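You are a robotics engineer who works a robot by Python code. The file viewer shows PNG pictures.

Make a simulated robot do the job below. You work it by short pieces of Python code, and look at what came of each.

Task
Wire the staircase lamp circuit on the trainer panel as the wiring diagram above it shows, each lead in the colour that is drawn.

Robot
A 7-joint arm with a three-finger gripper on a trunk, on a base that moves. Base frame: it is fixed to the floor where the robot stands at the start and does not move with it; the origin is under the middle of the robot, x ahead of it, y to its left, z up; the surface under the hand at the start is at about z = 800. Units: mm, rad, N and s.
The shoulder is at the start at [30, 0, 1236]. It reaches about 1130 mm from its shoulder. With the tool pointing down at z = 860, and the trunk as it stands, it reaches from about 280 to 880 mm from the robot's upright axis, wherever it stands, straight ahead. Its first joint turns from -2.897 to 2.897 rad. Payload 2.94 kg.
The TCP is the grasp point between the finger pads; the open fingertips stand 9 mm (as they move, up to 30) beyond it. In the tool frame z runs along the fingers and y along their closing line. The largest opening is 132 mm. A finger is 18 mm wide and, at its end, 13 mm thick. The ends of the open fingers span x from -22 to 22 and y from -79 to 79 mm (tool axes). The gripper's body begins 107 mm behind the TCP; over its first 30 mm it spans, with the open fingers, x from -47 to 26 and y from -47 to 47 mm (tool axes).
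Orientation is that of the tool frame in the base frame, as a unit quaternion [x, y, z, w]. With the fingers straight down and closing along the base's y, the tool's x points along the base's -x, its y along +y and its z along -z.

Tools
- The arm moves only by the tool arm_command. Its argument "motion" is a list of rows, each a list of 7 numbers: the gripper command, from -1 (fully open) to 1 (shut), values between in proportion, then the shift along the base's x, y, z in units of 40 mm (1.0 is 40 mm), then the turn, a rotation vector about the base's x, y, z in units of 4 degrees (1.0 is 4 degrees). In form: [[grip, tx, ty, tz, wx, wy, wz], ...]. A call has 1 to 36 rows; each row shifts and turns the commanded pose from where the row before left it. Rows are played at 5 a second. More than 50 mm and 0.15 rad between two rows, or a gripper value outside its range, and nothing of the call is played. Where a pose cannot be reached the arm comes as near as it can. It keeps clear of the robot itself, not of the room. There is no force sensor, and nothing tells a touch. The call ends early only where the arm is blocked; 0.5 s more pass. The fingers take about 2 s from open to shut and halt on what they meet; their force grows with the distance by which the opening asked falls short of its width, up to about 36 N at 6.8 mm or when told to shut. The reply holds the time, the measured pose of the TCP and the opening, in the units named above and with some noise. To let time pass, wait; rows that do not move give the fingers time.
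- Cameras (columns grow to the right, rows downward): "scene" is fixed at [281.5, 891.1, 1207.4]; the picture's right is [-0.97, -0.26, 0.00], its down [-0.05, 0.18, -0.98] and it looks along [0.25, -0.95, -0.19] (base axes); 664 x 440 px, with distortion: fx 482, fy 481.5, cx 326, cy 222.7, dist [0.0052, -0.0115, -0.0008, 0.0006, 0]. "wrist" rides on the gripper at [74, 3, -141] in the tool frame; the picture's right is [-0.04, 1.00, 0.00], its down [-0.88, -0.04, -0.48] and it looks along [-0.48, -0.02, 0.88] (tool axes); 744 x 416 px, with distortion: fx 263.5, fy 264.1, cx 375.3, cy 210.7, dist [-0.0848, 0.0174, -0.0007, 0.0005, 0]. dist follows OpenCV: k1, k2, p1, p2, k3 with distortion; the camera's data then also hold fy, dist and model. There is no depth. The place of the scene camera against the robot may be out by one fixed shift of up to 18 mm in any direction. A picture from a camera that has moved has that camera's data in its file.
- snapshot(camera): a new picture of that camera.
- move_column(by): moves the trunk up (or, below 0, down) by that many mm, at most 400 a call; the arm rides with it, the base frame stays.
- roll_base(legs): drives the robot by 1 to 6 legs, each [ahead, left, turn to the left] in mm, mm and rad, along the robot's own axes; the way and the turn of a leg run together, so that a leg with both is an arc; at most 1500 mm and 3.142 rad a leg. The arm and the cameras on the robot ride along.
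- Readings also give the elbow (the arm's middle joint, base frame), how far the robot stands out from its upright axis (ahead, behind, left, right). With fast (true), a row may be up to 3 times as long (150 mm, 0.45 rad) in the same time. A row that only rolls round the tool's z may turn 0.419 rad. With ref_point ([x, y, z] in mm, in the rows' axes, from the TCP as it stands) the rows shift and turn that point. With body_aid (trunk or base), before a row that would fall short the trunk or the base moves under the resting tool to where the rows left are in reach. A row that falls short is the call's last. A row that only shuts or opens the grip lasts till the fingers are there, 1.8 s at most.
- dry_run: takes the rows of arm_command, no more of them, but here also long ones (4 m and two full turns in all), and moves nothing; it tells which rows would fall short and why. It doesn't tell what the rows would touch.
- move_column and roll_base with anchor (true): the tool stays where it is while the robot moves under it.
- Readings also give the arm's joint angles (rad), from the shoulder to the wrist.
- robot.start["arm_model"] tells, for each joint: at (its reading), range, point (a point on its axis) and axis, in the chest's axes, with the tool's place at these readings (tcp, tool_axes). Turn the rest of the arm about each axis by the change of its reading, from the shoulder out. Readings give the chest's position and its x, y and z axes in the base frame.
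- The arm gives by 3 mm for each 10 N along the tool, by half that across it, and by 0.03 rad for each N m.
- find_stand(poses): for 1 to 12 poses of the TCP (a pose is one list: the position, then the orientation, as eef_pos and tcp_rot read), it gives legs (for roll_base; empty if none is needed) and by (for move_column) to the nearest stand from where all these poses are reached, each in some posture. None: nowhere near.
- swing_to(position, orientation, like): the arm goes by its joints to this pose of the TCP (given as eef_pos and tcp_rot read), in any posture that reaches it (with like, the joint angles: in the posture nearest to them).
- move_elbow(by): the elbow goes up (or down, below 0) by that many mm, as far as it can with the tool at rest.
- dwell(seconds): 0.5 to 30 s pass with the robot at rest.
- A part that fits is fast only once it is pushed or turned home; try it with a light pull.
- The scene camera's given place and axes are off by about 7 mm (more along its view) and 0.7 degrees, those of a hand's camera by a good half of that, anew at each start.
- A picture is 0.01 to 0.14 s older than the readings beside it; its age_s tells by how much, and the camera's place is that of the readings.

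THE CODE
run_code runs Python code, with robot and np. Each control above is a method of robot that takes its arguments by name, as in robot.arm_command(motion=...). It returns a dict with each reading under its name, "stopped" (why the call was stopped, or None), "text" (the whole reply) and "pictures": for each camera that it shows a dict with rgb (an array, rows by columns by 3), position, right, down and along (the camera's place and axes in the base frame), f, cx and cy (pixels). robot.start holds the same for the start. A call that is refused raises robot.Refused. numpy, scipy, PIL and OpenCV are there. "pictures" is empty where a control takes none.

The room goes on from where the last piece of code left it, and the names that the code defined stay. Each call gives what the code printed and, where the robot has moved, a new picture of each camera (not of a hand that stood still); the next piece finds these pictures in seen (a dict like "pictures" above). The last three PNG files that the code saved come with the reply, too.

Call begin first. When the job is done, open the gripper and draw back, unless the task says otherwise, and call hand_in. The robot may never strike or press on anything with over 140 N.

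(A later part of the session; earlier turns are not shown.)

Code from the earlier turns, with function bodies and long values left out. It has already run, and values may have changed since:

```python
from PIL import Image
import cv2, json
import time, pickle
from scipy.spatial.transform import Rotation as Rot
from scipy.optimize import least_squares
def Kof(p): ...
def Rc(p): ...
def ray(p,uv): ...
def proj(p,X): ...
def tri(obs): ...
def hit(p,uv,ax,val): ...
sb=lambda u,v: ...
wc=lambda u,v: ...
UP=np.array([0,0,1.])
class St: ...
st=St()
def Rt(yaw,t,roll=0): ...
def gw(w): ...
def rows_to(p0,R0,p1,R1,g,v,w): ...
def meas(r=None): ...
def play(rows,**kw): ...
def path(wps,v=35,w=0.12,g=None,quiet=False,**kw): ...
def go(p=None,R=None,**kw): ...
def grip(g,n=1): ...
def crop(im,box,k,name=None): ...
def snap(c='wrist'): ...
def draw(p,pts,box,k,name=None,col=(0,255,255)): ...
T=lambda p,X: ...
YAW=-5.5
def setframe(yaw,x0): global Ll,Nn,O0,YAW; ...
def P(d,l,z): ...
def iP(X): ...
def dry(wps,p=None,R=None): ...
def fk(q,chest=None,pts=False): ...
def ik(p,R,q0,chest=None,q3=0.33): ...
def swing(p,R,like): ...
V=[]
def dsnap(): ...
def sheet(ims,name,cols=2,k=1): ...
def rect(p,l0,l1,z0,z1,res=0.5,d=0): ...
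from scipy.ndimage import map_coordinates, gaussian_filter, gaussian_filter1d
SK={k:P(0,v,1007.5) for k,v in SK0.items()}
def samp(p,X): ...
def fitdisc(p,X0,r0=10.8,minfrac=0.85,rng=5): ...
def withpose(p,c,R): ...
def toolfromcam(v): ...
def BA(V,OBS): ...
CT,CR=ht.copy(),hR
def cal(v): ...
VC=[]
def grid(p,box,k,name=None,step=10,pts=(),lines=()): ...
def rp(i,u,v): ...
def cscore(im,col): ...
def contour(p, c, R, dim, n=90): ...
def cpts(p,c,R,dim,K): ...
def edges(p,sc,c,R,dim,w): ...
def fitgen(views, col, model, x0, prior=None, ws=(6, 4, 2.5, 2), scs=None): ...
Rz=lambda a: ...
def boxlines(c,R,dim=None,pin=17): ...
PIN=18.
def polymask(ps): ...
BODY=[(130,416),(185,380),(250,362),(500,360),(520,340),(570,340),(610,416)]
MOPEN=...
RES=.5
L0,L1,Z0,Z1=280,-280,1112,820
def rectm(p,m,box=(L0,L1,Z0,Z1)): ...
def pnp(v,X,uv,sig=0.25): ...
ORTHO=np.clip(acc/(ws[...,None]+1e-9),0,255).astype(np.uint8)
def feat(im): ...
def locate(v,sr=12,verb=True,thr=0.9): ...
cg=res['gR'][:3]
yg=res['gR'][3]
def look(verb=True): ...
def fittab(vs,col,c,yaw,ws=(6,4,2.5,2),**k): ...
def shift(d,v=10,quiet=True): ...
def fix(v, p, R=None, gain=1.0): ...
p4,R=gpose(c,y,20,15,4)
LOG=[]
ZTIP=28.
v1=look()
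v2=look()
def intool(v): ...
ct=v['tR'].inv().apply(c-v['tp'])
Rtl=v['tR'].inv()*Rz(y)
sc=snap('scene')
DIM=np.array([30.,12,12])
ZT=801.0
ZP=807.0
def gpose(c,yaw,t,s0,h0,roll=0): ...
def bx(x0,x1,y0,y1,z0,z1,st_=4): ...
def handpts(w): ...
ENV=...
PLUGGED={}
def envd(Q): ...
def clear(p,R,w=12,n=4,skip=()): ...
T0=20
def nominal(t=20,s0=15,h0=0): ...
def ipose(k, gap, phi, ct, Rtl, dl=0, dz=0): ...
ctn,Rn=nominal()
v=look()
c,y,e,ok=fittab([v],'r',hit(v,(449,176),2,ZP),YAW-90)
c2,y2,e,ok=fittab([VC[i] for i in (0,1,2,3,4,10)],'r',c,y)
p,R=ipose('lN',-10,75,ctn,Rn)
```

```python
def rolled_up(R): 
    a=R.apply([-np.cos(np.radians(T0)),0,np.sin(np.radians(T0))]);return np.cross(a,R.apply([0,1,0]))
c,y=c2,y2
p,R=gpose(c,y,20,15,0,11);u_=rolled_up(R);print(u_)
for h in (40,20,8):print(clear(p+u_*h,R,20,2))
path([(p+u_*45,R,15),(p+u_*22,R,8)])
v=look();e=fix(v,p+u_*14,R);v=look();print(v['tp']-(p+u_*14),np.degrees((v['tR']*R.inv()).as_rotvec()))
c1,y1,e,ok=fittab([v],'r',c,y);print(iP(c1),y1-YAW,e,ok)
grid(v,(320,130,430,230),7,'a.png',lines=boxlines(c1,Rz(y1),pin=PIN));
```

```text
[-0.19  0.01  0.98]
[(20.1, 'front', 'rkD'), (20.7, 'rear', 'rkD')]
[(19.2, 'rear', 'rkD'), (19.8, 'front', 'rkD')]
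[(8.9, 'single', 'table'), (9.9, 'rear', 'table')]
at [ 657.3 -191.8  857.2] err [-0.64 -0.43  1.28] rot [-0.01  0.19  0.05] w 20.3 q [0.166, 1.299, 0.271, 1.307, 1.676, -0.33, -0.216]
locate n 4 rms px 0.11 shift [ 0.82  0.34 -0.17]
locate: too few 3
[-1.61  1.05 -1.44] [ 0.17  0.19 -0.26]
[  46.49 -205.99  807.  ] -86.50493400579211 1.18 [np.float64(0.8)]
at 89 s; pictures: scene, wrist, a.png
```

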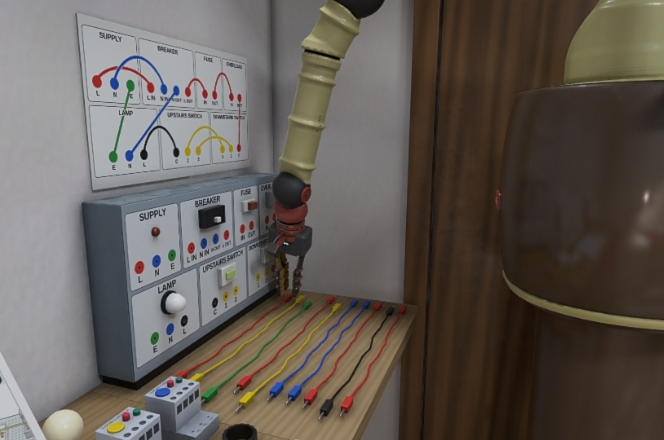

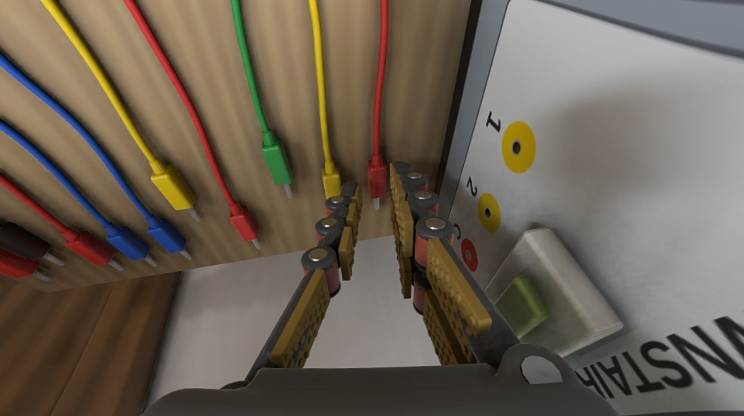

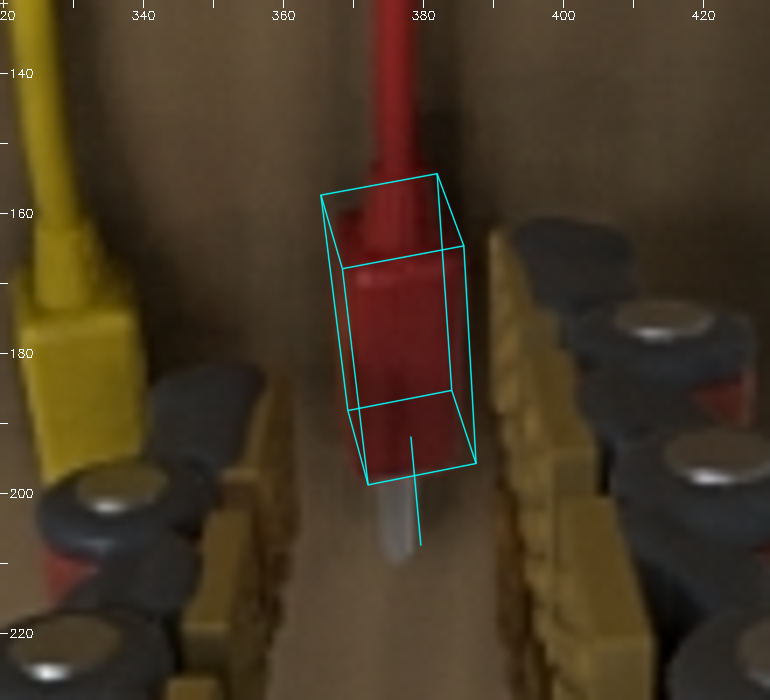

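```python
from scipy.optimize import minimize
def grads(im):
    I=np.sqrt(im.astype(float)+8);Y=I.mean(-1,keepdims=True);I=np.concatenate([Y*1.2,(I-Y)*1.2],-1)
    return np.stack([np.stack([gaussian_filter(I[...,c],.6,order=o) for c in range(4)]) for o in ((0,1),(1,0))])
RR=1.2
def modelpts(p,c,R,body=True):
    K=contour(p,c,R,DIM,70);Lc=K[:,:3]*(DIM/2-RR)+K[:,3:6]*RR;N=K[:,6:];u=proj(p,c+R.apply(Lc))
    hull=cv2.convexHull(u.astype(np.float32))
    vd=R.inv().apply(p['position']-c);side=np.cross([1,0,0],vd);side/=np.linalg.norm(side)
    t0=proj(p,c+R.apply([-15,0,0]));t1=proj(p,c+R.apply([-30,0,0]));sc=np.linalg.norm(proj(p,c+R.apply(side))-proj(p,c))
    tt=np.clip((u-t0)@(t1-t0)/((t1-t0)@(t1-t0)),0,1);keep=np.linalg.norm(u-t0-tt[:,None]*(t1-t0),axis=1)>4.2*sc
    Lc,N=Lc[keep],N[keep];W=np.ones(len(Lc))
    if not body: Lc,N,W=Lc[:0],N[:0],W[:0]
    fw=np.cross(vd,side);fw/=np.linalg.norm(fw);fw*=np.sign(fw[0])
    ex=[(np.array([x,0,0])+sg*side*2,sg*side,1.) for x in np.linspace(16,31,10) for sg in(-1,1)]
    ex+=[(np.array([31.3,0,0])+1.8*d,d,1.5) for d in [fw*np.cos(a)+side*np.sin(a) for a in np.linspace(-.9,.9,5)]]
    ex+=[(np.array([x,0,0])+sg*side*r,sg*side,.6) for x,r in zip(np.linspace(-17,-23,4),np.linspace(3.7,2.9,4)) for sg in(-1,1)]
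    for X_,d,w in ex:
        a=proj(p,c+R.apply(X_));b=proj(p,c+R.apply(X_+d*.2))
        if cv2.pointPolygonTest(hull,(float(a[0]),float(a[1])),True)<-1.2: Lc=np.vstack([Lc,X_]);N=np.vstack([N,(b-a)/np.linalg.norm(b-a)]);W=np.r_[W,w]
    return Lc,N,W
def escore(p,G_,c,R,M):
    u=proj(p,c+R.apply(M[0]));g=np.array([[map_coordinates(G_[a,k],[u[:,1],u[:,0]],order=3,prefilter=False,mode='nearest') for k in range(4)] for a in(0,1)])
    m=np.sqrt(((g[0]*M[1][:,0]+g[1]*M[1][:,1])**2).sum(0));return (M[2]*np.sqrt(m+0.03)).sum()/M[2].sum()
def efit(p,model,x0,steps,prior=None,nrand=250,body=True):
    G_=grads(p['rgb']);x0=np.array(x0,float);steps=np.array(steps,float);rng=np.random.default_rng(0)
    for it in range(2):
        M=modelpts(p,*model(x0),body);f=lambda x:-escore(p,G_,*model(x),M)+(prior(x) if prior else 0)
        C=[x0]+([x0+rng.uniform(-1,1,len(x0))*steps for _ in range(nrand)] if it==0 else [])
        C=sorted(C,key=f)[:3];os_=[minimize(f,x,method='Nelder-Mead',options=dict(initial_simplex=np.vstack([x,x+np.diag(steps*.2)]),xatol=.02,fatol=1e-5)) for x in C]
        o=min(os_,key=lambda o:o.fun);x0=o.x
    return x0,-o.fun
def tabfit(v,c,y,steps=(2,2.5,6),z=None):
    z=ZP if z is None else z
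    x,sc=efit(v,lambda x:(np.r_[x[:2],z],Rz(x[2])),[c[0],c[1],y],steps);return np.r_[x[:2],z],x[2],round(sc,3)
def show(p,c,R,k=7,half=(45,50),name=None):
    u=proj(p,c);M=modelpts(p,c,R);box=(int(u[0]-half[0]),int(u[1]-half[1]),int(u[0]-half[0])+2*half[0],int(u[1]-half[1])+2*half[1])
    q=dict(p);sub=p['rgb'][max(0,box[1]):box[3],max(0,box[0]):box[2]];gain=min(3,215/np.percentile(sub,99));q['rgb']=np.clip(p['rgb']*max(1,gain),0,255).astype(np.uint8)
    o=grid(q,box,k)
    for a in proj(p,c+R.apply(M[0])): cv2.circle(o,tuple(int(round(z*16)) for z in (a-box[:2]+.5)*k-.5),14,(0,255,255),-1,cv2.LINE_AA,4)
    if name: Image.fromarray(o).save(name)
    return o
t0=time.time();c3,y3,sc=tabfit(v,c1,y1);print(iP(c3),y3-YAW,sc,time.time()-t0)
a=show(v,c3,Rz(y3));cg2,yg2,sc=tabfit(v2 if False else LOG[4],cg,yg);print(iP(cg2),yg2-YAW,sc)
sheet([a,show(LOG[4],cg2,Rz(yg2))],'a.png')
```

```text
[  46.79 -206.83  807.  ] -90.62185784273612 0.878 0.544426679611206
[ 109.36 -180.67  807.  ] -88.84377162703407 0.958
at 89 s; pictures: a.png
```

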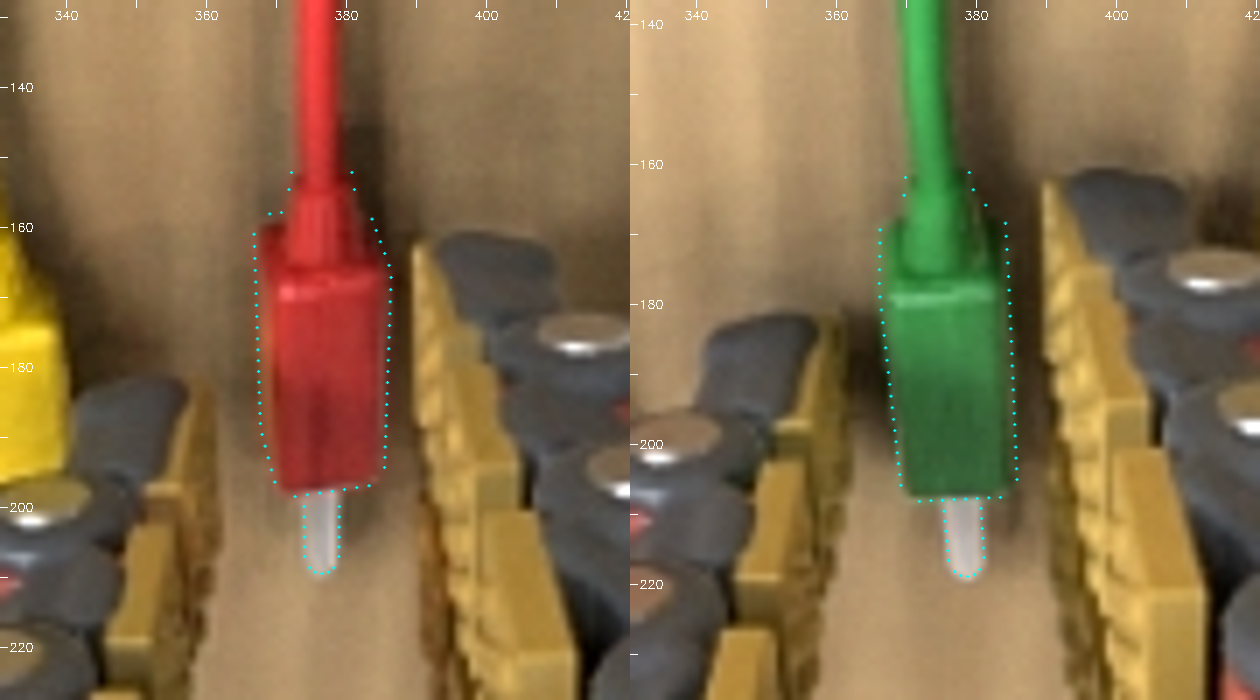

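```python
DIM=np.array([29.8,11.2,11.2]);ZT=801.1;ZP=806.7
def gpose(c,yaw,t,s0,h0,roll=0):
    R=Rt(yaw,t,roll);a=Rz(yaw).apply([1,0,0])
    tip=np.array([c[0],c[1],ZP])+(15-s0)*a+Rot.from_rotvec(a*np.radians(roll)).apply(UP)*(h0-5.7+22*np.sin(np.radians(t)))
    return tip-R.apply([0,0,ZTIP]),R
ctn,Rn=nominal()
p,R=gpose(c3,y3,20,15,0,11);print(clear(p,R,20,4))
fix(v,p+u_*5,R);v=look();c,y,sc=tabfit(v,c3,y3);p,R=gpose(c,y,20,15,0,11);print(v['tp']-p,sc)
fix(v,p-[0,0,1.2]);v=look();c,y,sc=tabfit(v,c,y);print(v['tp']-p,sc,v['tR'].inv().apply(c-v['tp']));va=v
grip(1,2);vb=look()
path([(st.p+u_*25,None,6),(st.p+u_*25+[-30,0,10],None,10)]);vc=look();print(st.r['grip_width'])
AX=np.array([-np.cos(np.radians(T0)),0,np.sin(np.radians(T0))])
def hmodel(x):
    # x: along pin, lateral, up, pitch(deg, pin up +), yaw(deg)
    return ctn+Rn.apply(x[:3]),Rn*Rot.from_euler('yz',[-x[3],x[4]],degrees=True)
def handfit(v,h=0.,x0=None,sh=0.3,sp=1.0,steps=(3,1,.3,1,2)):
    x0=np.array([0,0,h,0,0.]) if x0 is None else np.array(x0)
    x,sc=efit(intool(v),hmodel,x0,steps,prior=lambda x:0.01*(((x[2]-h)/sh)**2+(x[3]/sp)**2+(x[4]/2)**2));return x,round(sc,3)
x,sc=handfit(vc,1.5);print(x,sc)
sheet([show(va,c,Rz(y),5),show(intool(vb),*hmodel(x),5),show(intool(vc),*hmodel(x),5)],'a.png',3)
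```

```text
[(1.0, 'single', 'table'), (2.0, 'rear', 'table'), (9.7, 'body', 'rkD'), (10.3, 'body', 'swD')]
locate: too few 2
[-1.43  0.93  5.36] 0.945
locate: too few 2
[-0.33  1.25 -1.8 ] 0.952 [ 1.01 -0.24 27.62]
grip 12.6
locate: too few 2
at [ 625.7 -191.4  865.7] err [-1.43  0.12 -0.46] rot [-0.06 -0.02  0.29] w 12.6 q [0.169, 1.206, 0.379, 1.346, 1.539, -0.339, -0.031]
locate n 10 rms px 0.21 shift [ 0.82 -0.06  0.6 ]
12.6
[-1.03 -0.61  1.51  0.01 -1.04] 0.88
at 95 s; pictures: scene, wrist, a.png
```

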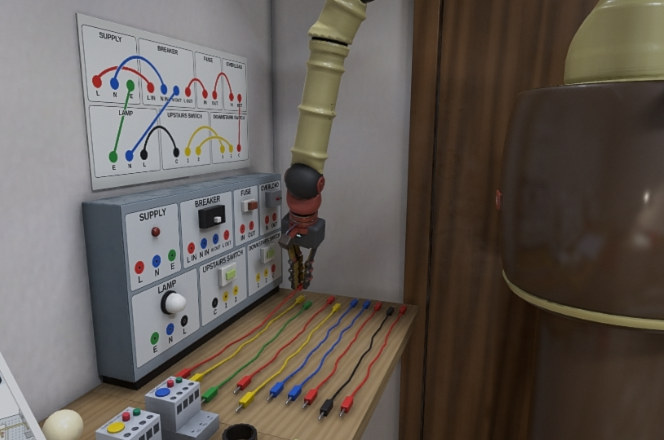

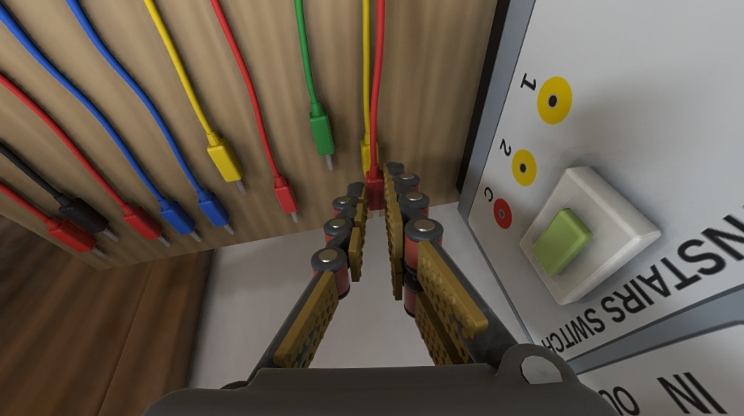

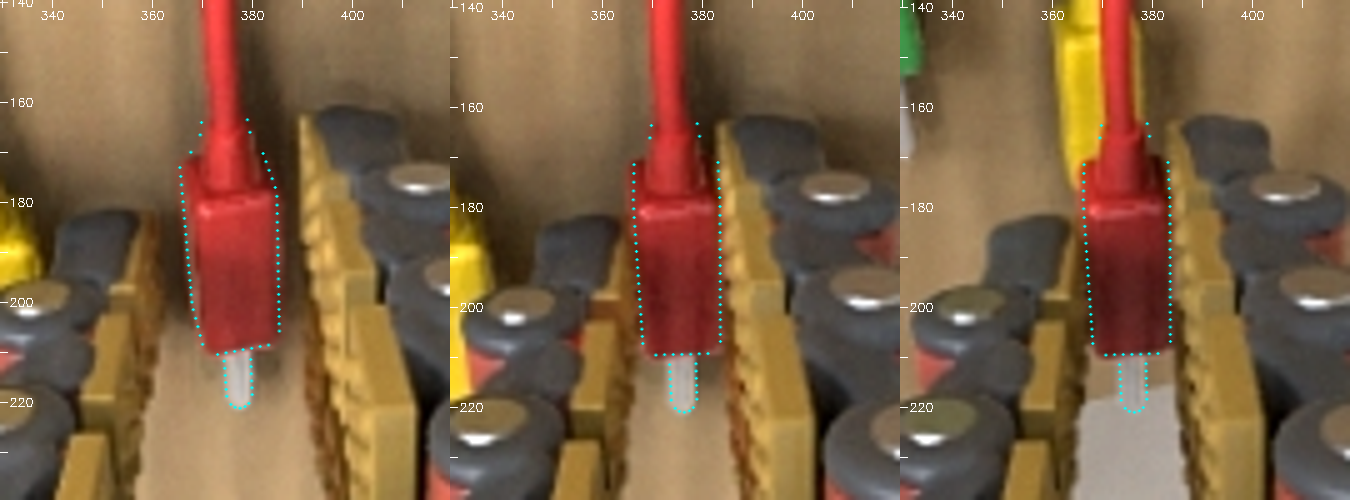

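```python
from scipy.spatial.transform import Slerp
def pathclear(wps,w=12,skip=('table',)):
    p,R=st.p,st.R;o=[]
    for j,q in enumerate(wps):
        p1=np.array(q[0],float) if q[0] is not None else p; R1=q[1] if q[1] is not None else R
        sl=Slerp([0,1],Rot.concatenate([R,R1]))
        for t in np.linspace(0,1,7)[1:]: o.append(clear(p+(p1-p)*t,sl(t),w,1,skip)[0]+(j,round(t,2)))
        p,R=p1,R1
    return min(o)
def spath(wps,minc=6,w=12,**k):
    m=pathclear(wps,w);print('min clearance',m)
    if m[0]<minc: raise RuntimeError('too close')
    return path(wps,**k)
HX,sc=handfit(vc,2.2);print(HX,sc)
def hold(x=None):
    x=np.array(HX if x is None else x,float).copy();c_,R_=hmodel(x);return c_,R_
def tip_t(x=None):
    c_,R_=hold(x);return c_+R_.apply([15+PIN,0,0])
def ipose2(k,gap,phi,dl=0,dz=0):
    x=np.array(HX,float).copy();x[4]*=.5
    Rp=Rot.from_rotvec(-Nn*np.radians(phi))*Rz(YAW);R=Rp*hmodel(x)[1].inv()
    return SK[k]-Nn*gap+Ll*dl+UP*dz-R.apply(tip_t()),R
p,R=ipose2('dC',35,45)
spath([(P(120,-170,920),Rt(YAW-70,25),20),(P(120,-180,910),R,20),(p,R,15)],w=.1)
v=look();x,sc=handfit(v,2.2);print(x,sc,st.r['grip_width'])
def tiperr(v,k): return iP(v['tp']+v['tR'].apply(tip_t()))-iP(SK[k])
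print(tiperr(v,'dC'));show(intool(v),*hmodel(x),7,name='a.png');
```

```text
[-1.79 -0.6   2.21 -0.02 -1.04] 0.882
min clearance (41.4, 'front', 'rkD', 2, np.float64(1.0))
at [ 637.8 -192.1  894.7] err [1.05 0.2  1.35] rot [-0.24 -0.01 -0.14] w 12.6 q [0.01, 1.354, 0.22, 1.457, 1.281, -0.81, -1.384]
locate: too few 1
[-1.59 -0.57  2.19 -0.3  -0.73] 0.947 12.6
[35.03  0.06  1.73]
at 101 s; pictures: scene, wrist, a.png
```

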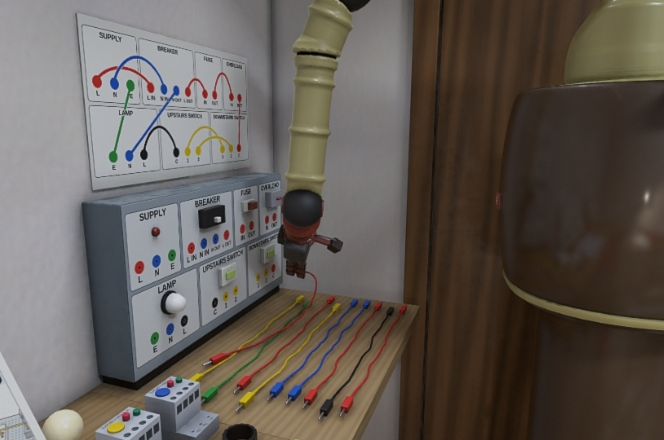

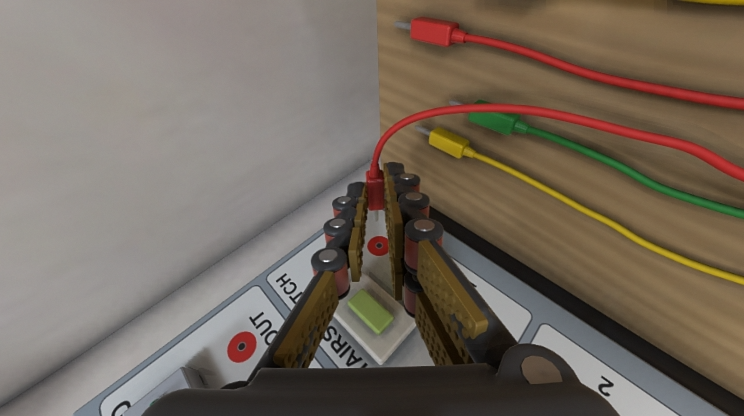

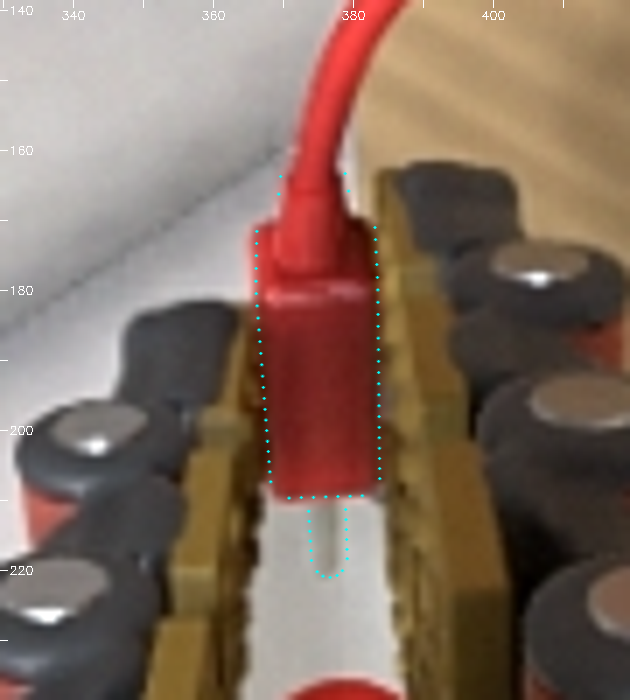

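```python
FL=[(258,368),(307,277),(309,255),(321,244),(322,224),(330,214),(331,197),(345,193),(346,181),(367,179),(367,230),(365,284),(353,287),(340,305),(324,345),(311,372)]
FR=[(382,160),(406,160),(407,171),(421,175),(422,191),(432,199),(433,217),(445,227),(446,248),(523,350),(500,368),(438,370),(403,314),(401,302),(390,300),(385,230)]
def gmask(w,plug=True):
    if w>90: return MOPEN
    d=max(0,(w-12)*.9);sh=lambda F,s_:[(u+s_*d*(1.3 if v_>240 else 1),v_) for u,v_ in F]
    return polymask([BODY,FL,FR,sh(FL,-1),sh(FR,1)]+([[(363,155),(387,155),(387,213),(381,213),(381,224),(371,224),(371,213),(363,213)]] if plug else [])) if w<16 else polymask([BODY,sh(FL,-1),sh(FR,1)])
def lum(im): return np.log(im.astype(np.float32).min(-1)*.5+im.astype(np.float32).mean(-1)*.5+25)
OL=lum(ORTHO)
def flatmask(v):
    m=np.ones(OL.shape,np.uint8);cp=iP(v['position'])
    m[:14]=0;m[-22:]=0;m[:,:20]=0;m[:,-22:]=0
    B=[b for k,b in ENV.items() if k not in('face','table','wall','back')]+[(0,10,160,204,904,948),(0,41,166,198,910,942)]
    B+=[(0,42,iP(SK[k])[1]-8,iP(SK[k])[1]+8,SK[k][2]-8,SK[k][2]+8) for k in PLUGGED]
    for b in B:
        C=np.array([[d,l,z] for d in b[:2] for l in (b[2]-2,b[3]+2) for z in (b[4]-2,b[5]+2)],float)
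        C=cp+(C-cp)*(cp[0]/np.maximum(cp[0]-C[:,:1],5))
        cv2.fillConvexPoly(m,cv2.convexHull(np.c_[(L0-C[:,1])/RES,(Z0-C[:,2])/RES].astype(np.int32)),0)
    for u0,v0,u1,v1 in [(358,72,545,160),(692,82,812,148),(915,70,1085,162),(486,332,626,422),(860,332,995,422),(148,328,243,420),(128,92,172,134)]: m[v0:v1,u0:u1]=0
    return m>0
def locate(v,verb=True,dbg=None,plug=True):
    v0=v;gm=gmask(v['w'],plug);R0=Rot.from_matrix(Rc(v));x=np.zeros(6)
    def mk(x):
        q=withpose(v0,v0['position']+x[:3],Rot.from_rotvec(x[3:]/100)*R0)
        q['tR']=Rot.from_matrix(Rc(q))*CR.inv();q['tp']=q['position']-q['tR'].apply(CT);return q
    for sg,hs,thr in ((4,20,.8),(2.5,14,.85),(1.6,12,.88),(1.5,12,.9)):
        im,mm,dz=rectm(v,gm);mm=(mm&flatmask(v)&(dz<420)).astype(np.float32)
        bl=lambda a:cv2.GaussianBlur(a,(0,0),sg);den=bl(mm)+1e-6
        F=bl(lum(im)*mm)/den;O=bl(OL*mm)/den;oy,ox=np.gradient(OL);Ox=bl(ox*mm)/den;Oy=bl(oy*mm)/den
        Xs=[];us=[];Ws=[];D=[]
        for w_ in range(hs,F.shape[0]-hs,hs):
            for u in range(hs,F.shape[1]-hs,hs):
                sl=np.s_[w_-hs:w_+hs+1,u-hs:u+hs+1];m=mm[sl]>0
                if m.mean()<.5: continue
                o_=O[sl][m]
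                if o_.std()<.07: continue
                f=F[sl][m];A=np.c_[Ox[sl][m],Oy[sl][m],o_-o_.mean()];A-=A.mean(0);f=f-f.mean()
                H=A.T@A;th=np.linalg.solve(H+np.diag([1,1,0])*(H[0,0]+H[1,1])*.003,A.T@f);r2=1-((f-A@th)**2).sum()/((f**2).sum()+1e-9)
                if r2<thr or not .5<th[2]<1.6: continue
                dl=-th[:2]/th[2]
                if np.linalg.norm(dl)>2.2*sg: continue
                S_=H[:2,:2]-np.outer(H[:2,2],H[:2,2])/H[2,2];e,E=np.linalg.eigh(S_);e=e/e.max();e[e<.08]=0
                Xs.append([u,w_]);us.append([u+dl[0],w_+dl[1]]);Ws.append((E*np.sqrt(e)).T*min(1,.03/(1-r2+1e-6))**.5*min(1,o_.std()/.2)*min(1.3,200/dz[w_,u]))
        n=len(Xs)
        if n<5:
            if verb: print('locate: too few',n)
            v0=dict(v0);v0['n']=0;return v0
        Xs,us,Ws=map(np.array,(Xs,us,Ws));uv=proj(v,O0+(L0-us[:,:1]*RES)*Ll+(Z0-us[:,1:]*RES)*UP);dc=ray(v,uv)@Rc(v)
        def f(x):
            q=mk(x);d=dc@Rc(q).T;cp=iP(q['position']);t=cp[0]/(d@Nn);pl=np.c_[(L0-cp[1]-t*(d@Ll))/RES,(Z0-cp[2]-t*d[:,2])/RES]
            return np.r_[np.einsum('nij,nj->ni',Ws,pl-Xs).ravel()/(.3*sg),x[:3]/1.2,x[3:]/.35]
        o=least_squares(f,x,loss='cauchy' if sg<2 else 'soft_l1');x=o.x;v=mk(x)
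    v['n']=n;J=o.jac;v['sd']=np.sqrt(np.diag(np.linalg.inv(J.T@J)))
    if verb: print('locate n',n,'rms mm',(np.sqrt(np.mean(o.fun[:-6]**2))*.3*sg*RES).round(2),'shift',v['tp']-v0['tp'])
    if dbg:
        o_=v['rgb'].copy()
        for a in uv: cv2.circle(o_,(int(a[0]),int(a[1])),1,(0,255,0),-1)
        Image.fromarray(o_).resize((1116,624)).save(dbg)
    return v
t0=time.time()
for i in (1,3): print(locate(cal(V[i]))['tp']-VC[i]['tp'])
print(time.time()-t0)
vv=locate(cal(snap()),dbg='a.png');print(tiperr(vv,'dC'),fitdisc(vv,SK['dC'],minfrac=.3))
```

```text
locate n 1478 rms mm 0.05 shift [-0.49  0.08 -0.32]
[0.   0.02 0.03]
locate n 979 rms mm 0.04 shift [ 0.11  0.02 -0.09]
[ 0.06 -0.01  0.02]
5.642165660858154
locate n 183 rms mm 0.06 shift [-0.67 -0.34 -0.63]
[35.66 -0.33  1.07] (array([378.71, 245.24]), np.float64(10.495639706295824), np.float64(0.7666666666666667), array([-0.05,  0.1 ]))
at 101 s; pictures: a.png
```

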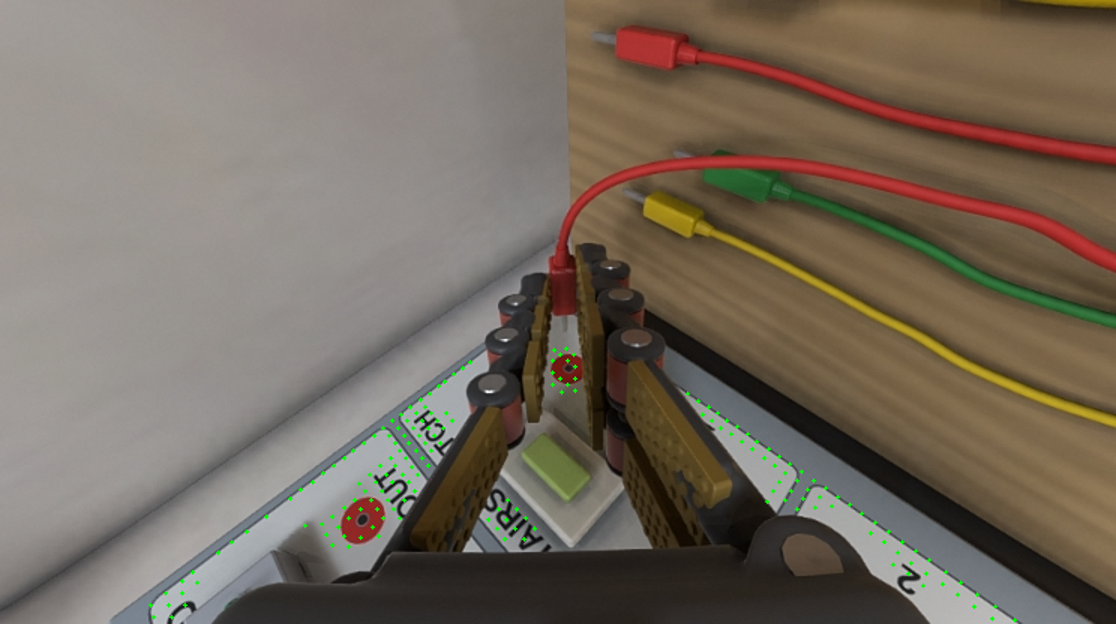

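```python
def sockview(v,k,kk=9,half=(30,36),name=None):
    u=proj(intool(v),tip_t());box=(int(u[0]-half[0]),int(u[1]-half[1]-6),int(u[0]-half[0])+2*half[0],int(u[1]-half[1]-6)+2*half[1])
    q=dict(v);sub=v['rgb'][box[1]:box[3],box[0]:box[2]];q['rgb']=np.clip(v['rgb']*max(1,min(3,225/np.percentile(sub,99))),0,255).astype(np.uint8)
    o=grid(q,box,kk);f=lambda a:tuple(int(round(z*16)) for z in (a-np.array(box[:2])+.5)*kk-.5)
    cv2.circle(o,f(u),24,(0,255,255),-1,cv2.LINE_AA,4);cv2.circle(o,f(proj(v,SK[k])),24,(0,255,0),-1,cv2.LINE_AA,4)
    if name: Image.fromarray(o).save(name)
    return o
HX=x
phi=45
p,R=ipose2('dC',10,phi);fix(vv,p,R);v1=look();print(tiperr(v1,'dC'),np.degrees((v1['tR']*R.inv()).as_rotvec()))
p,R=ipose2('dC',3,phi);fix(v1,p);v2=look();print(tiperr(v2,'dC'))
sheet([sockview(v1,'dC'),sockview(v2,'dC')],'a.png')
```

```text
code15:14: RuntimeWarning: overflow encountered in cast
  uv=proj(p,X).reshape(*Lg.shape,2).astype(np.float32)
locate n 231 rms mm 0.08 shift [-0.2   0.14  0.29]
[8.83 1.11 1.11] [0.45 0.06 0.19]
locate n 231 rms mm 0.08 shift [-0.52  0.32  0.39]
[ 4.16 -0.03 -0.83]
at 104 s; pictures: scene, wrist, a.png
```

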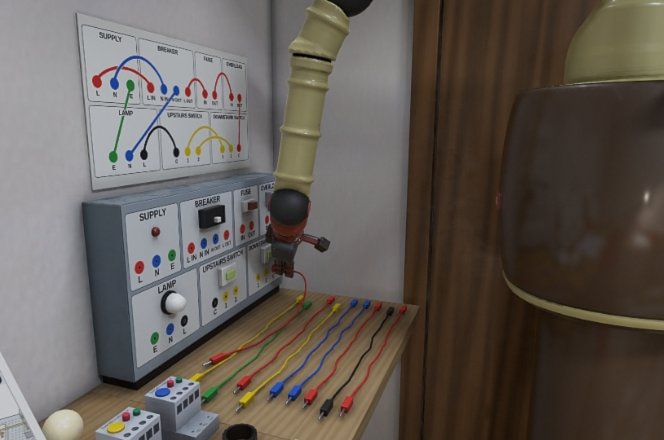

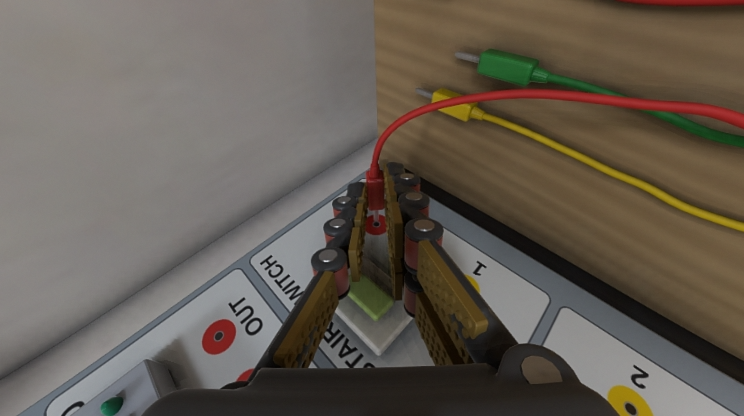

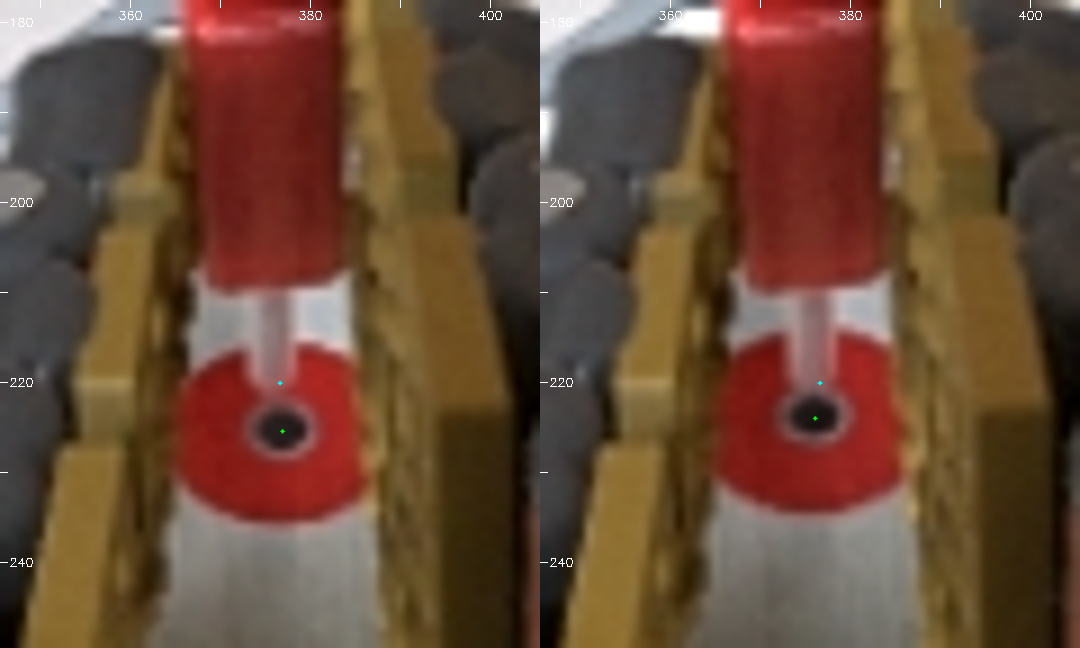

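```python
import warnings;warnings.filterwarnings('ignore')
def pinfit(v,x0):
    f=lambda y:hmodel([x0[0]+y[0],x0[1],x0[2],x0[3],x0[4]+y[1]])
    y,sc=efit(intool(v),f,[0,0],(1.5,2.5),prior=lambda y:.003*(y[0]**2+(y[1]/2)**2),body=False,nrand=80);return y,sc
for q in (vb,vc,v,v1,v2):
    y_,sc=pinfit(q,HX);xx=np.array(HX)+[y_[0],0,0,0,y_[1]];print(y_,round(sc,2),proj(intool(q),tip_t(xx)))
shift(-Nn*4)
for d in ([0,0,0],[0,0,0],[0,0,0],[0,0,.4],[0,0,.4],[0,0,.4],[0,0,-1.2],Nn*1,Nn*1,Nn*1,-Nn*3):
    shift(d);q=look(False);print(np.array(d),tiperr(q,'dC'),'cmd',iP(st.p),'read-vis',st.r['eef_pos']-q['tp'])
```

```text
[ 0.04 -0.97] 0.95 [375.91 220.12]
[-0.88 -0.94] 0.63 [375.88 219.37]
[-0.13 -0.17] 0.71 [376.49 219.96]
[-0.27 -1.75] 0.94 [375.32 219.87]
[ 0.93 -1.29] 1.03 [375.72 220.84]
[0 0 0] [ 8.54 -0.3  -0.66] cmd [  48.64 -201.87  891.07] read-vis [-0.06  1.91 -0.46]
[0 0 0] [ 8.55 -0.3  -0.68] cmd [  48.64 -201.87  891.07] read-vis [-0.05  1.91 -0.45]
[0 0 0] [ 8.54 -0.29 -0.66] cmd [  48.64 -201.87  891.07] read-vis [-0.06  1.9  -0.46]
[0.  0.  0.4] [ 8.55 -0.3  -0.67] cmd [  48.64 -201.87  891.47] read-vis [-0.04  1.91 -0.45]
[0.  0.  0.4] [ 7.94 -0.89 -0.39] cmd [  48.64 -201.87  891.87] read-vis [ 0.9   0.56 -0.33]
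[0.  0.  0.4] [ 7.94 -0.89 -0.41] cmd [  48.64 -201.87  892.27] read-vis [ 0.9   0.55 -0.31]
[ 0.   0.  -1.2] [ 7.36 -1.51 -1.13] cmd [  48.64 -201.87  891.07] read-vis [ 0.2   1.33 -0.49]
[ 0.99 -0.1   0.  ] [ 5.81 -1.77 -1.84] cmd [  47.64 -201.87  891.07] read-vis [ 1.68  0.35 -1.19]
[ 0.99 -0.1   0.  ] [ 5.36 -1.35 -1.94] cmd [  46.64 -201.87  891.07] read-vis [1.28 0.58 0.01]
[ 0.99 -0.1   0.  ] [ 5.   -1.   -2.67] cmd [  45.64 -201.87  891.07] read-vis [ 1.3  -0.42  0.25]
[-2.98  0.31 -0.  ] [ 7.22 -0.44 -2.38] cmd [  48.64 -201.87  891.07] read-vis [-0.15  0.18 -0.25]
at 115 s; pictures: scene, wrist
```

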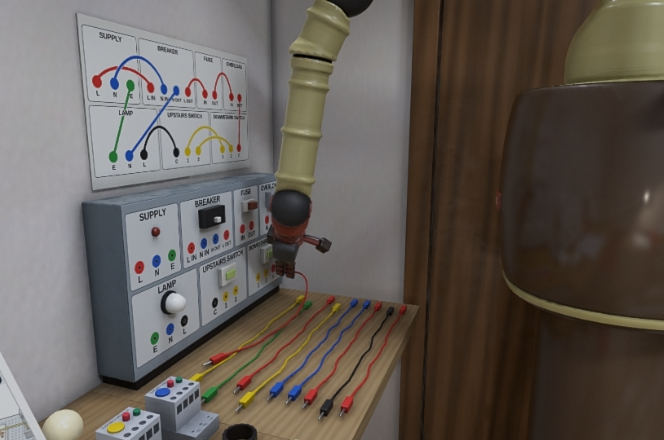

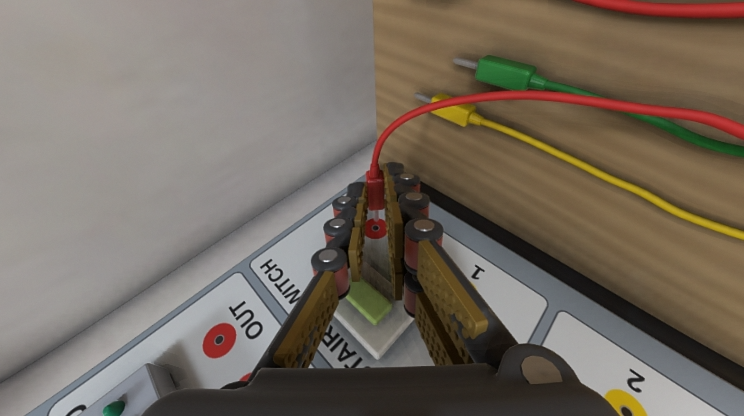

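```python
HX=np.array(HX)+[0.1,0,0,0,-1.3];print(proj(intool(v),tip_t()))
def tipto(v,k,gap,dl=0,dz=0,vv=10):
    e=np.array([gap,dl,dz])-tiperr(v,k);shift(-Nn*e[0]+Ll*e[1]+UP*e[2],v=vv)
def align(v,k,gap=2.2,tol=.7,n=6,dl=0,dz=0):
    for i in range(n):
        e=tiperr(v,k)
        if i: print('  tip',e,v['n'])
        if v['n']==0: raise RuntimeError('no fix')
        if abs(e[0]-gap)<1.2 and np.hypot(e[1]-dl,e[2]-dz)<tol: break
        tipto(v,k,gap,dl,dz);v=look(False)
    return v
v1=align(q,'dC')
tipto(v1,'dC',-3);v2=look();print(tiperr(v2,'dC'),st.r['grip_width'])
sheet([sockview(v1,'dC'),sockview(v2,'dC')],'a.png')
```

```text
[375.67 220.17]
  tip [ 3.   -1.12  1.67] 234
  tip [ 2.43 -0.46 -0.49] 232
locate n 249 rms mm 0.08 shift [-0.7  -0.04  0.2 ]
[-3.2   0.66  1.04] 12.6
at 118 s; pictures: scene, wrist, a.png
```

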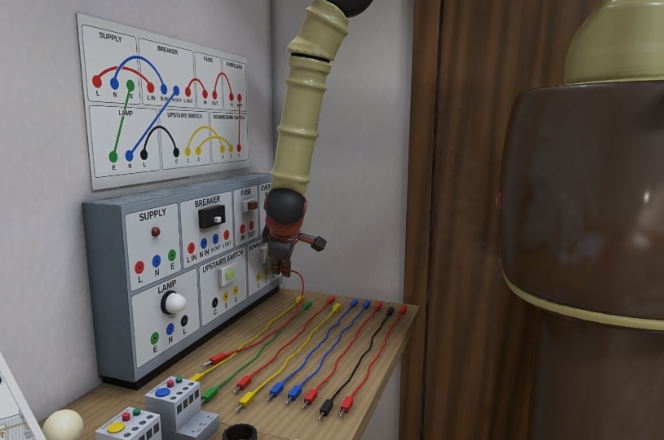

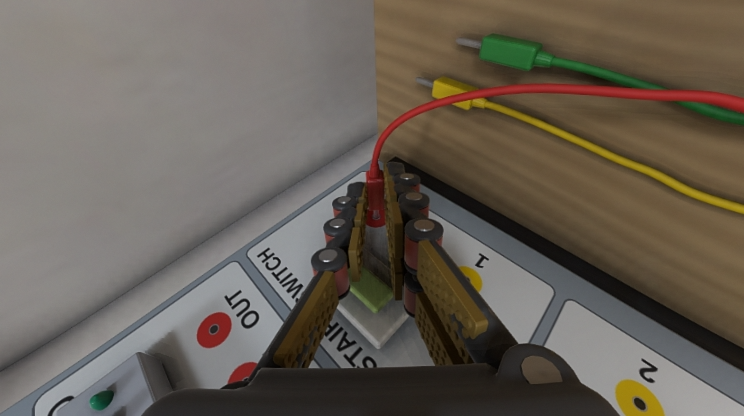

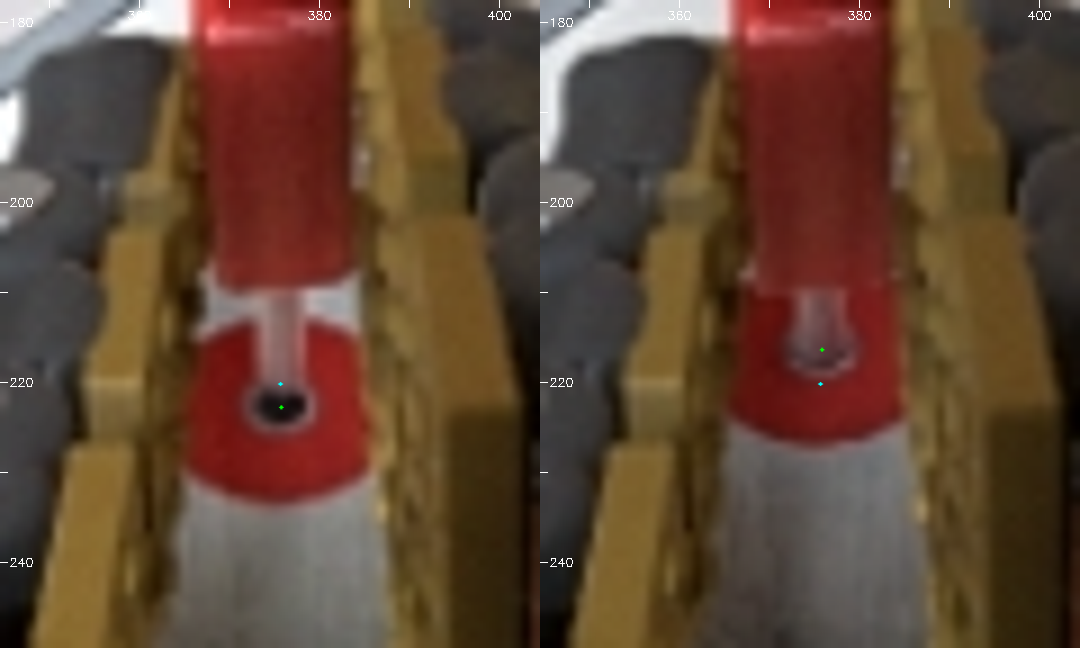

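```python
e=tiperr(v2,'dC');shift(Nn*(e[0]+9)-.5*(Ll*e[1]+UP*e[2]),v=3);v3=look();print(tiperr(v3,'dC'),clear(v3['tp'],v3['tR'],18,3))
grip(gw(19),2);v4=look();print(tiperr(v4,'dC'))
def sockpose(k,depth,roll=0): return SK[k]-Nn*(15+PIN-depth),Rot.from_rotvec(-Nn*np.radians(roll))*Rz(YAW)
sheet([sockview(v3,'dC',7,(36,45)),show(v4,*sockpose('dC',9,45),7,(36,45))],'a.png')
```

```text
locate n 263 rms mm 0.09 shift [ 0.   -0.57  0.53]
[-7.83  0.6   1.04] [(3.1, 'front', 'face'), (6.4, 'front', 'rkD'), (6.8, 'front', 'swD')]
grip 19.4
locate n 250 rms mm 0.09 shift [-1.08 -0.32  0.1 ]
[-8.63  0.02  0.24]
at 121 s; pictures: scene, wrist, a.png
```

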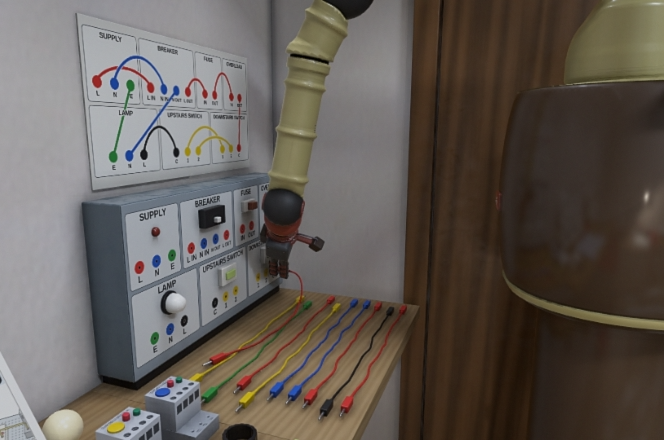

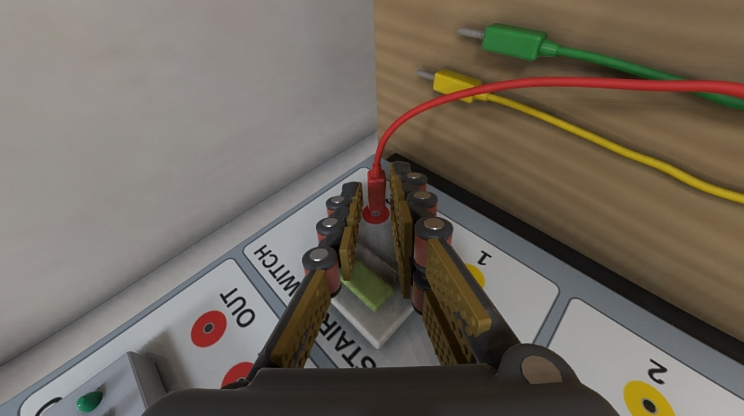

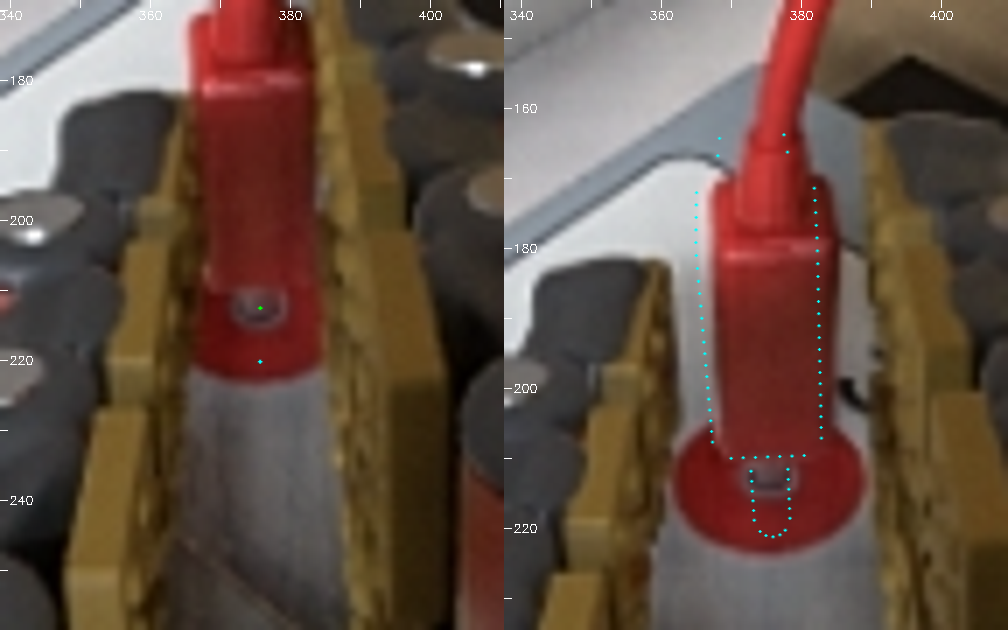

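```python
HX2=np.array([9.5,-.4,6,0,0.])
HX=HX2.copy();p,R=ipose2('dC',-8.3,45);print(clear(p,R,19,3),clear(*ipose2('dC',-19,45),19,3))
fix(v4,p,R);v5=look();print(tiperr(v5,'dC'))
grip(1,2);v6=look();print(tiperr(v6,'dC'))
e=tiperr(v6,'dC');shift(Nn*(e[0]+15),v=3);v7=look();print(tiperr(v7,'dC'))
e=tiperr(v7,'dC');shift(Nn*(e[0]+19),v=2);v8=look();print(tiperr(v8,'dC'),np.degrees((v8['tR']*R.inv()).as_rotvec()))
sheet([show(q,*sockpose('dC',d,45),5,(36,45)) for q,d in((v6,8.3),(v7,15),(v8,18))],'a.png',3)
```

```text
[(13.5, 'front', 'face'), (17.0, 'front', 'rkD'), (17.3, 'front', 'swD')] [(2.8, 'front', 'face'), (7.5, 'front', 'rkD'), (7.9, 'front', 'swD')]
locate n 215 rms mm 0.07 shift [-0.75  0.35  0.42]
[-9.48  1.41  0.05]
grip 12.2
locate n 222 rms mm 0.07 shift [-0.51 -0.71  0.29]
[-8.67  1.33  0.21]
locate n 224 rms mm 0.07 shift [-0.5  -0.57  0.03]
[-12.32   1.17  -0.13]
locate n 235 rms mm 0.07 shift [-1.25 -0.13  1.02]
[-17.17   1.05  -0.12] [-0.41  0.25 -0.24]
at 127 s; pictures: scene, wrist, a.png
```

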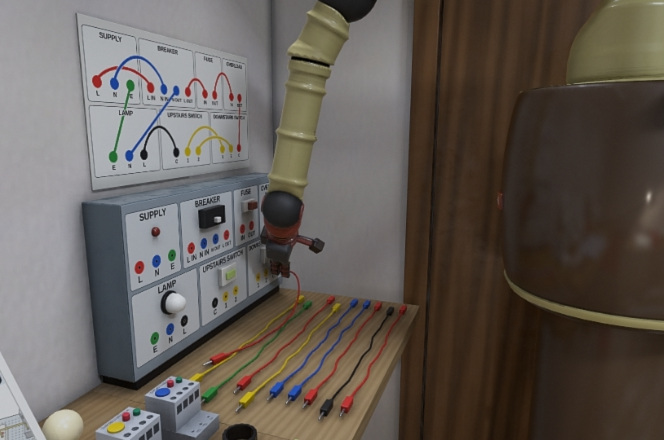

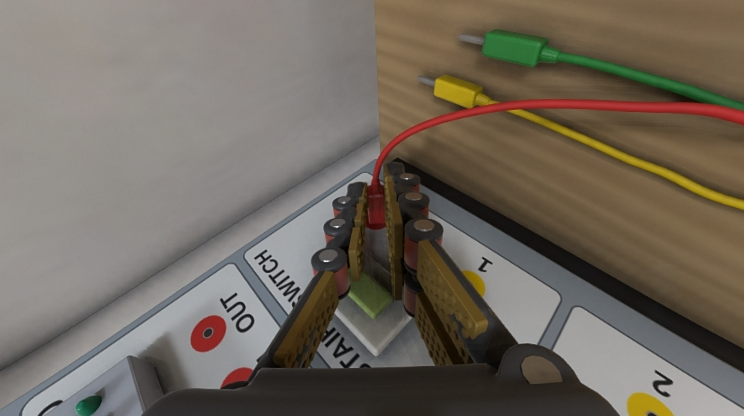

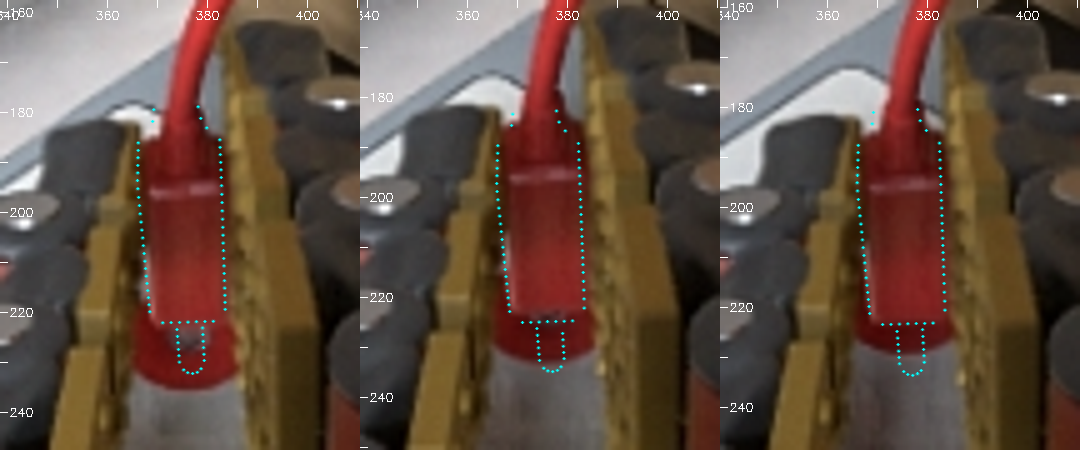

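```python
def cmdgap(k): return (iP(st.p+st.R.apply(tip_t()))-iP(SK[k]))[0]
print('cmd',cmdgap('dC'))
for d in (2,1.5,-3,-3,-2):
    shift(Nn*d,v=2);q=look(False);print(d,'cmd',cmdgap('dC').round(1),tiperr(q,'dC'),clear(q['tp'],q['tR'],12,1))
v9=q
sheet([show(q,*sockpose('dC',18,45),7,(36,45))],'a.png',1)
```

```text
cmd -22.239184583304336
2 cmd -24.2 [-17.2    1.03  -0.15] [(4.6, 'front', 'face')]
1.5 cmd -25.7 [-17.23   0.86  -0.3 ] [(4.6, 'front', 'face')]
-3 cmd -22.7 [-17.24   0.81  -0.33] [(4.6, 'front', 'face')]
-3 cmd -19.7 [-17.22   0.83  -0.28] [(4.6, 'front', 'face')]
-2 cmd -17.7 [-17.18   0.83  -0.24] [(4.7, 'front', 'face')]
at 132 s; pictures: scene, wrist, a.png
```

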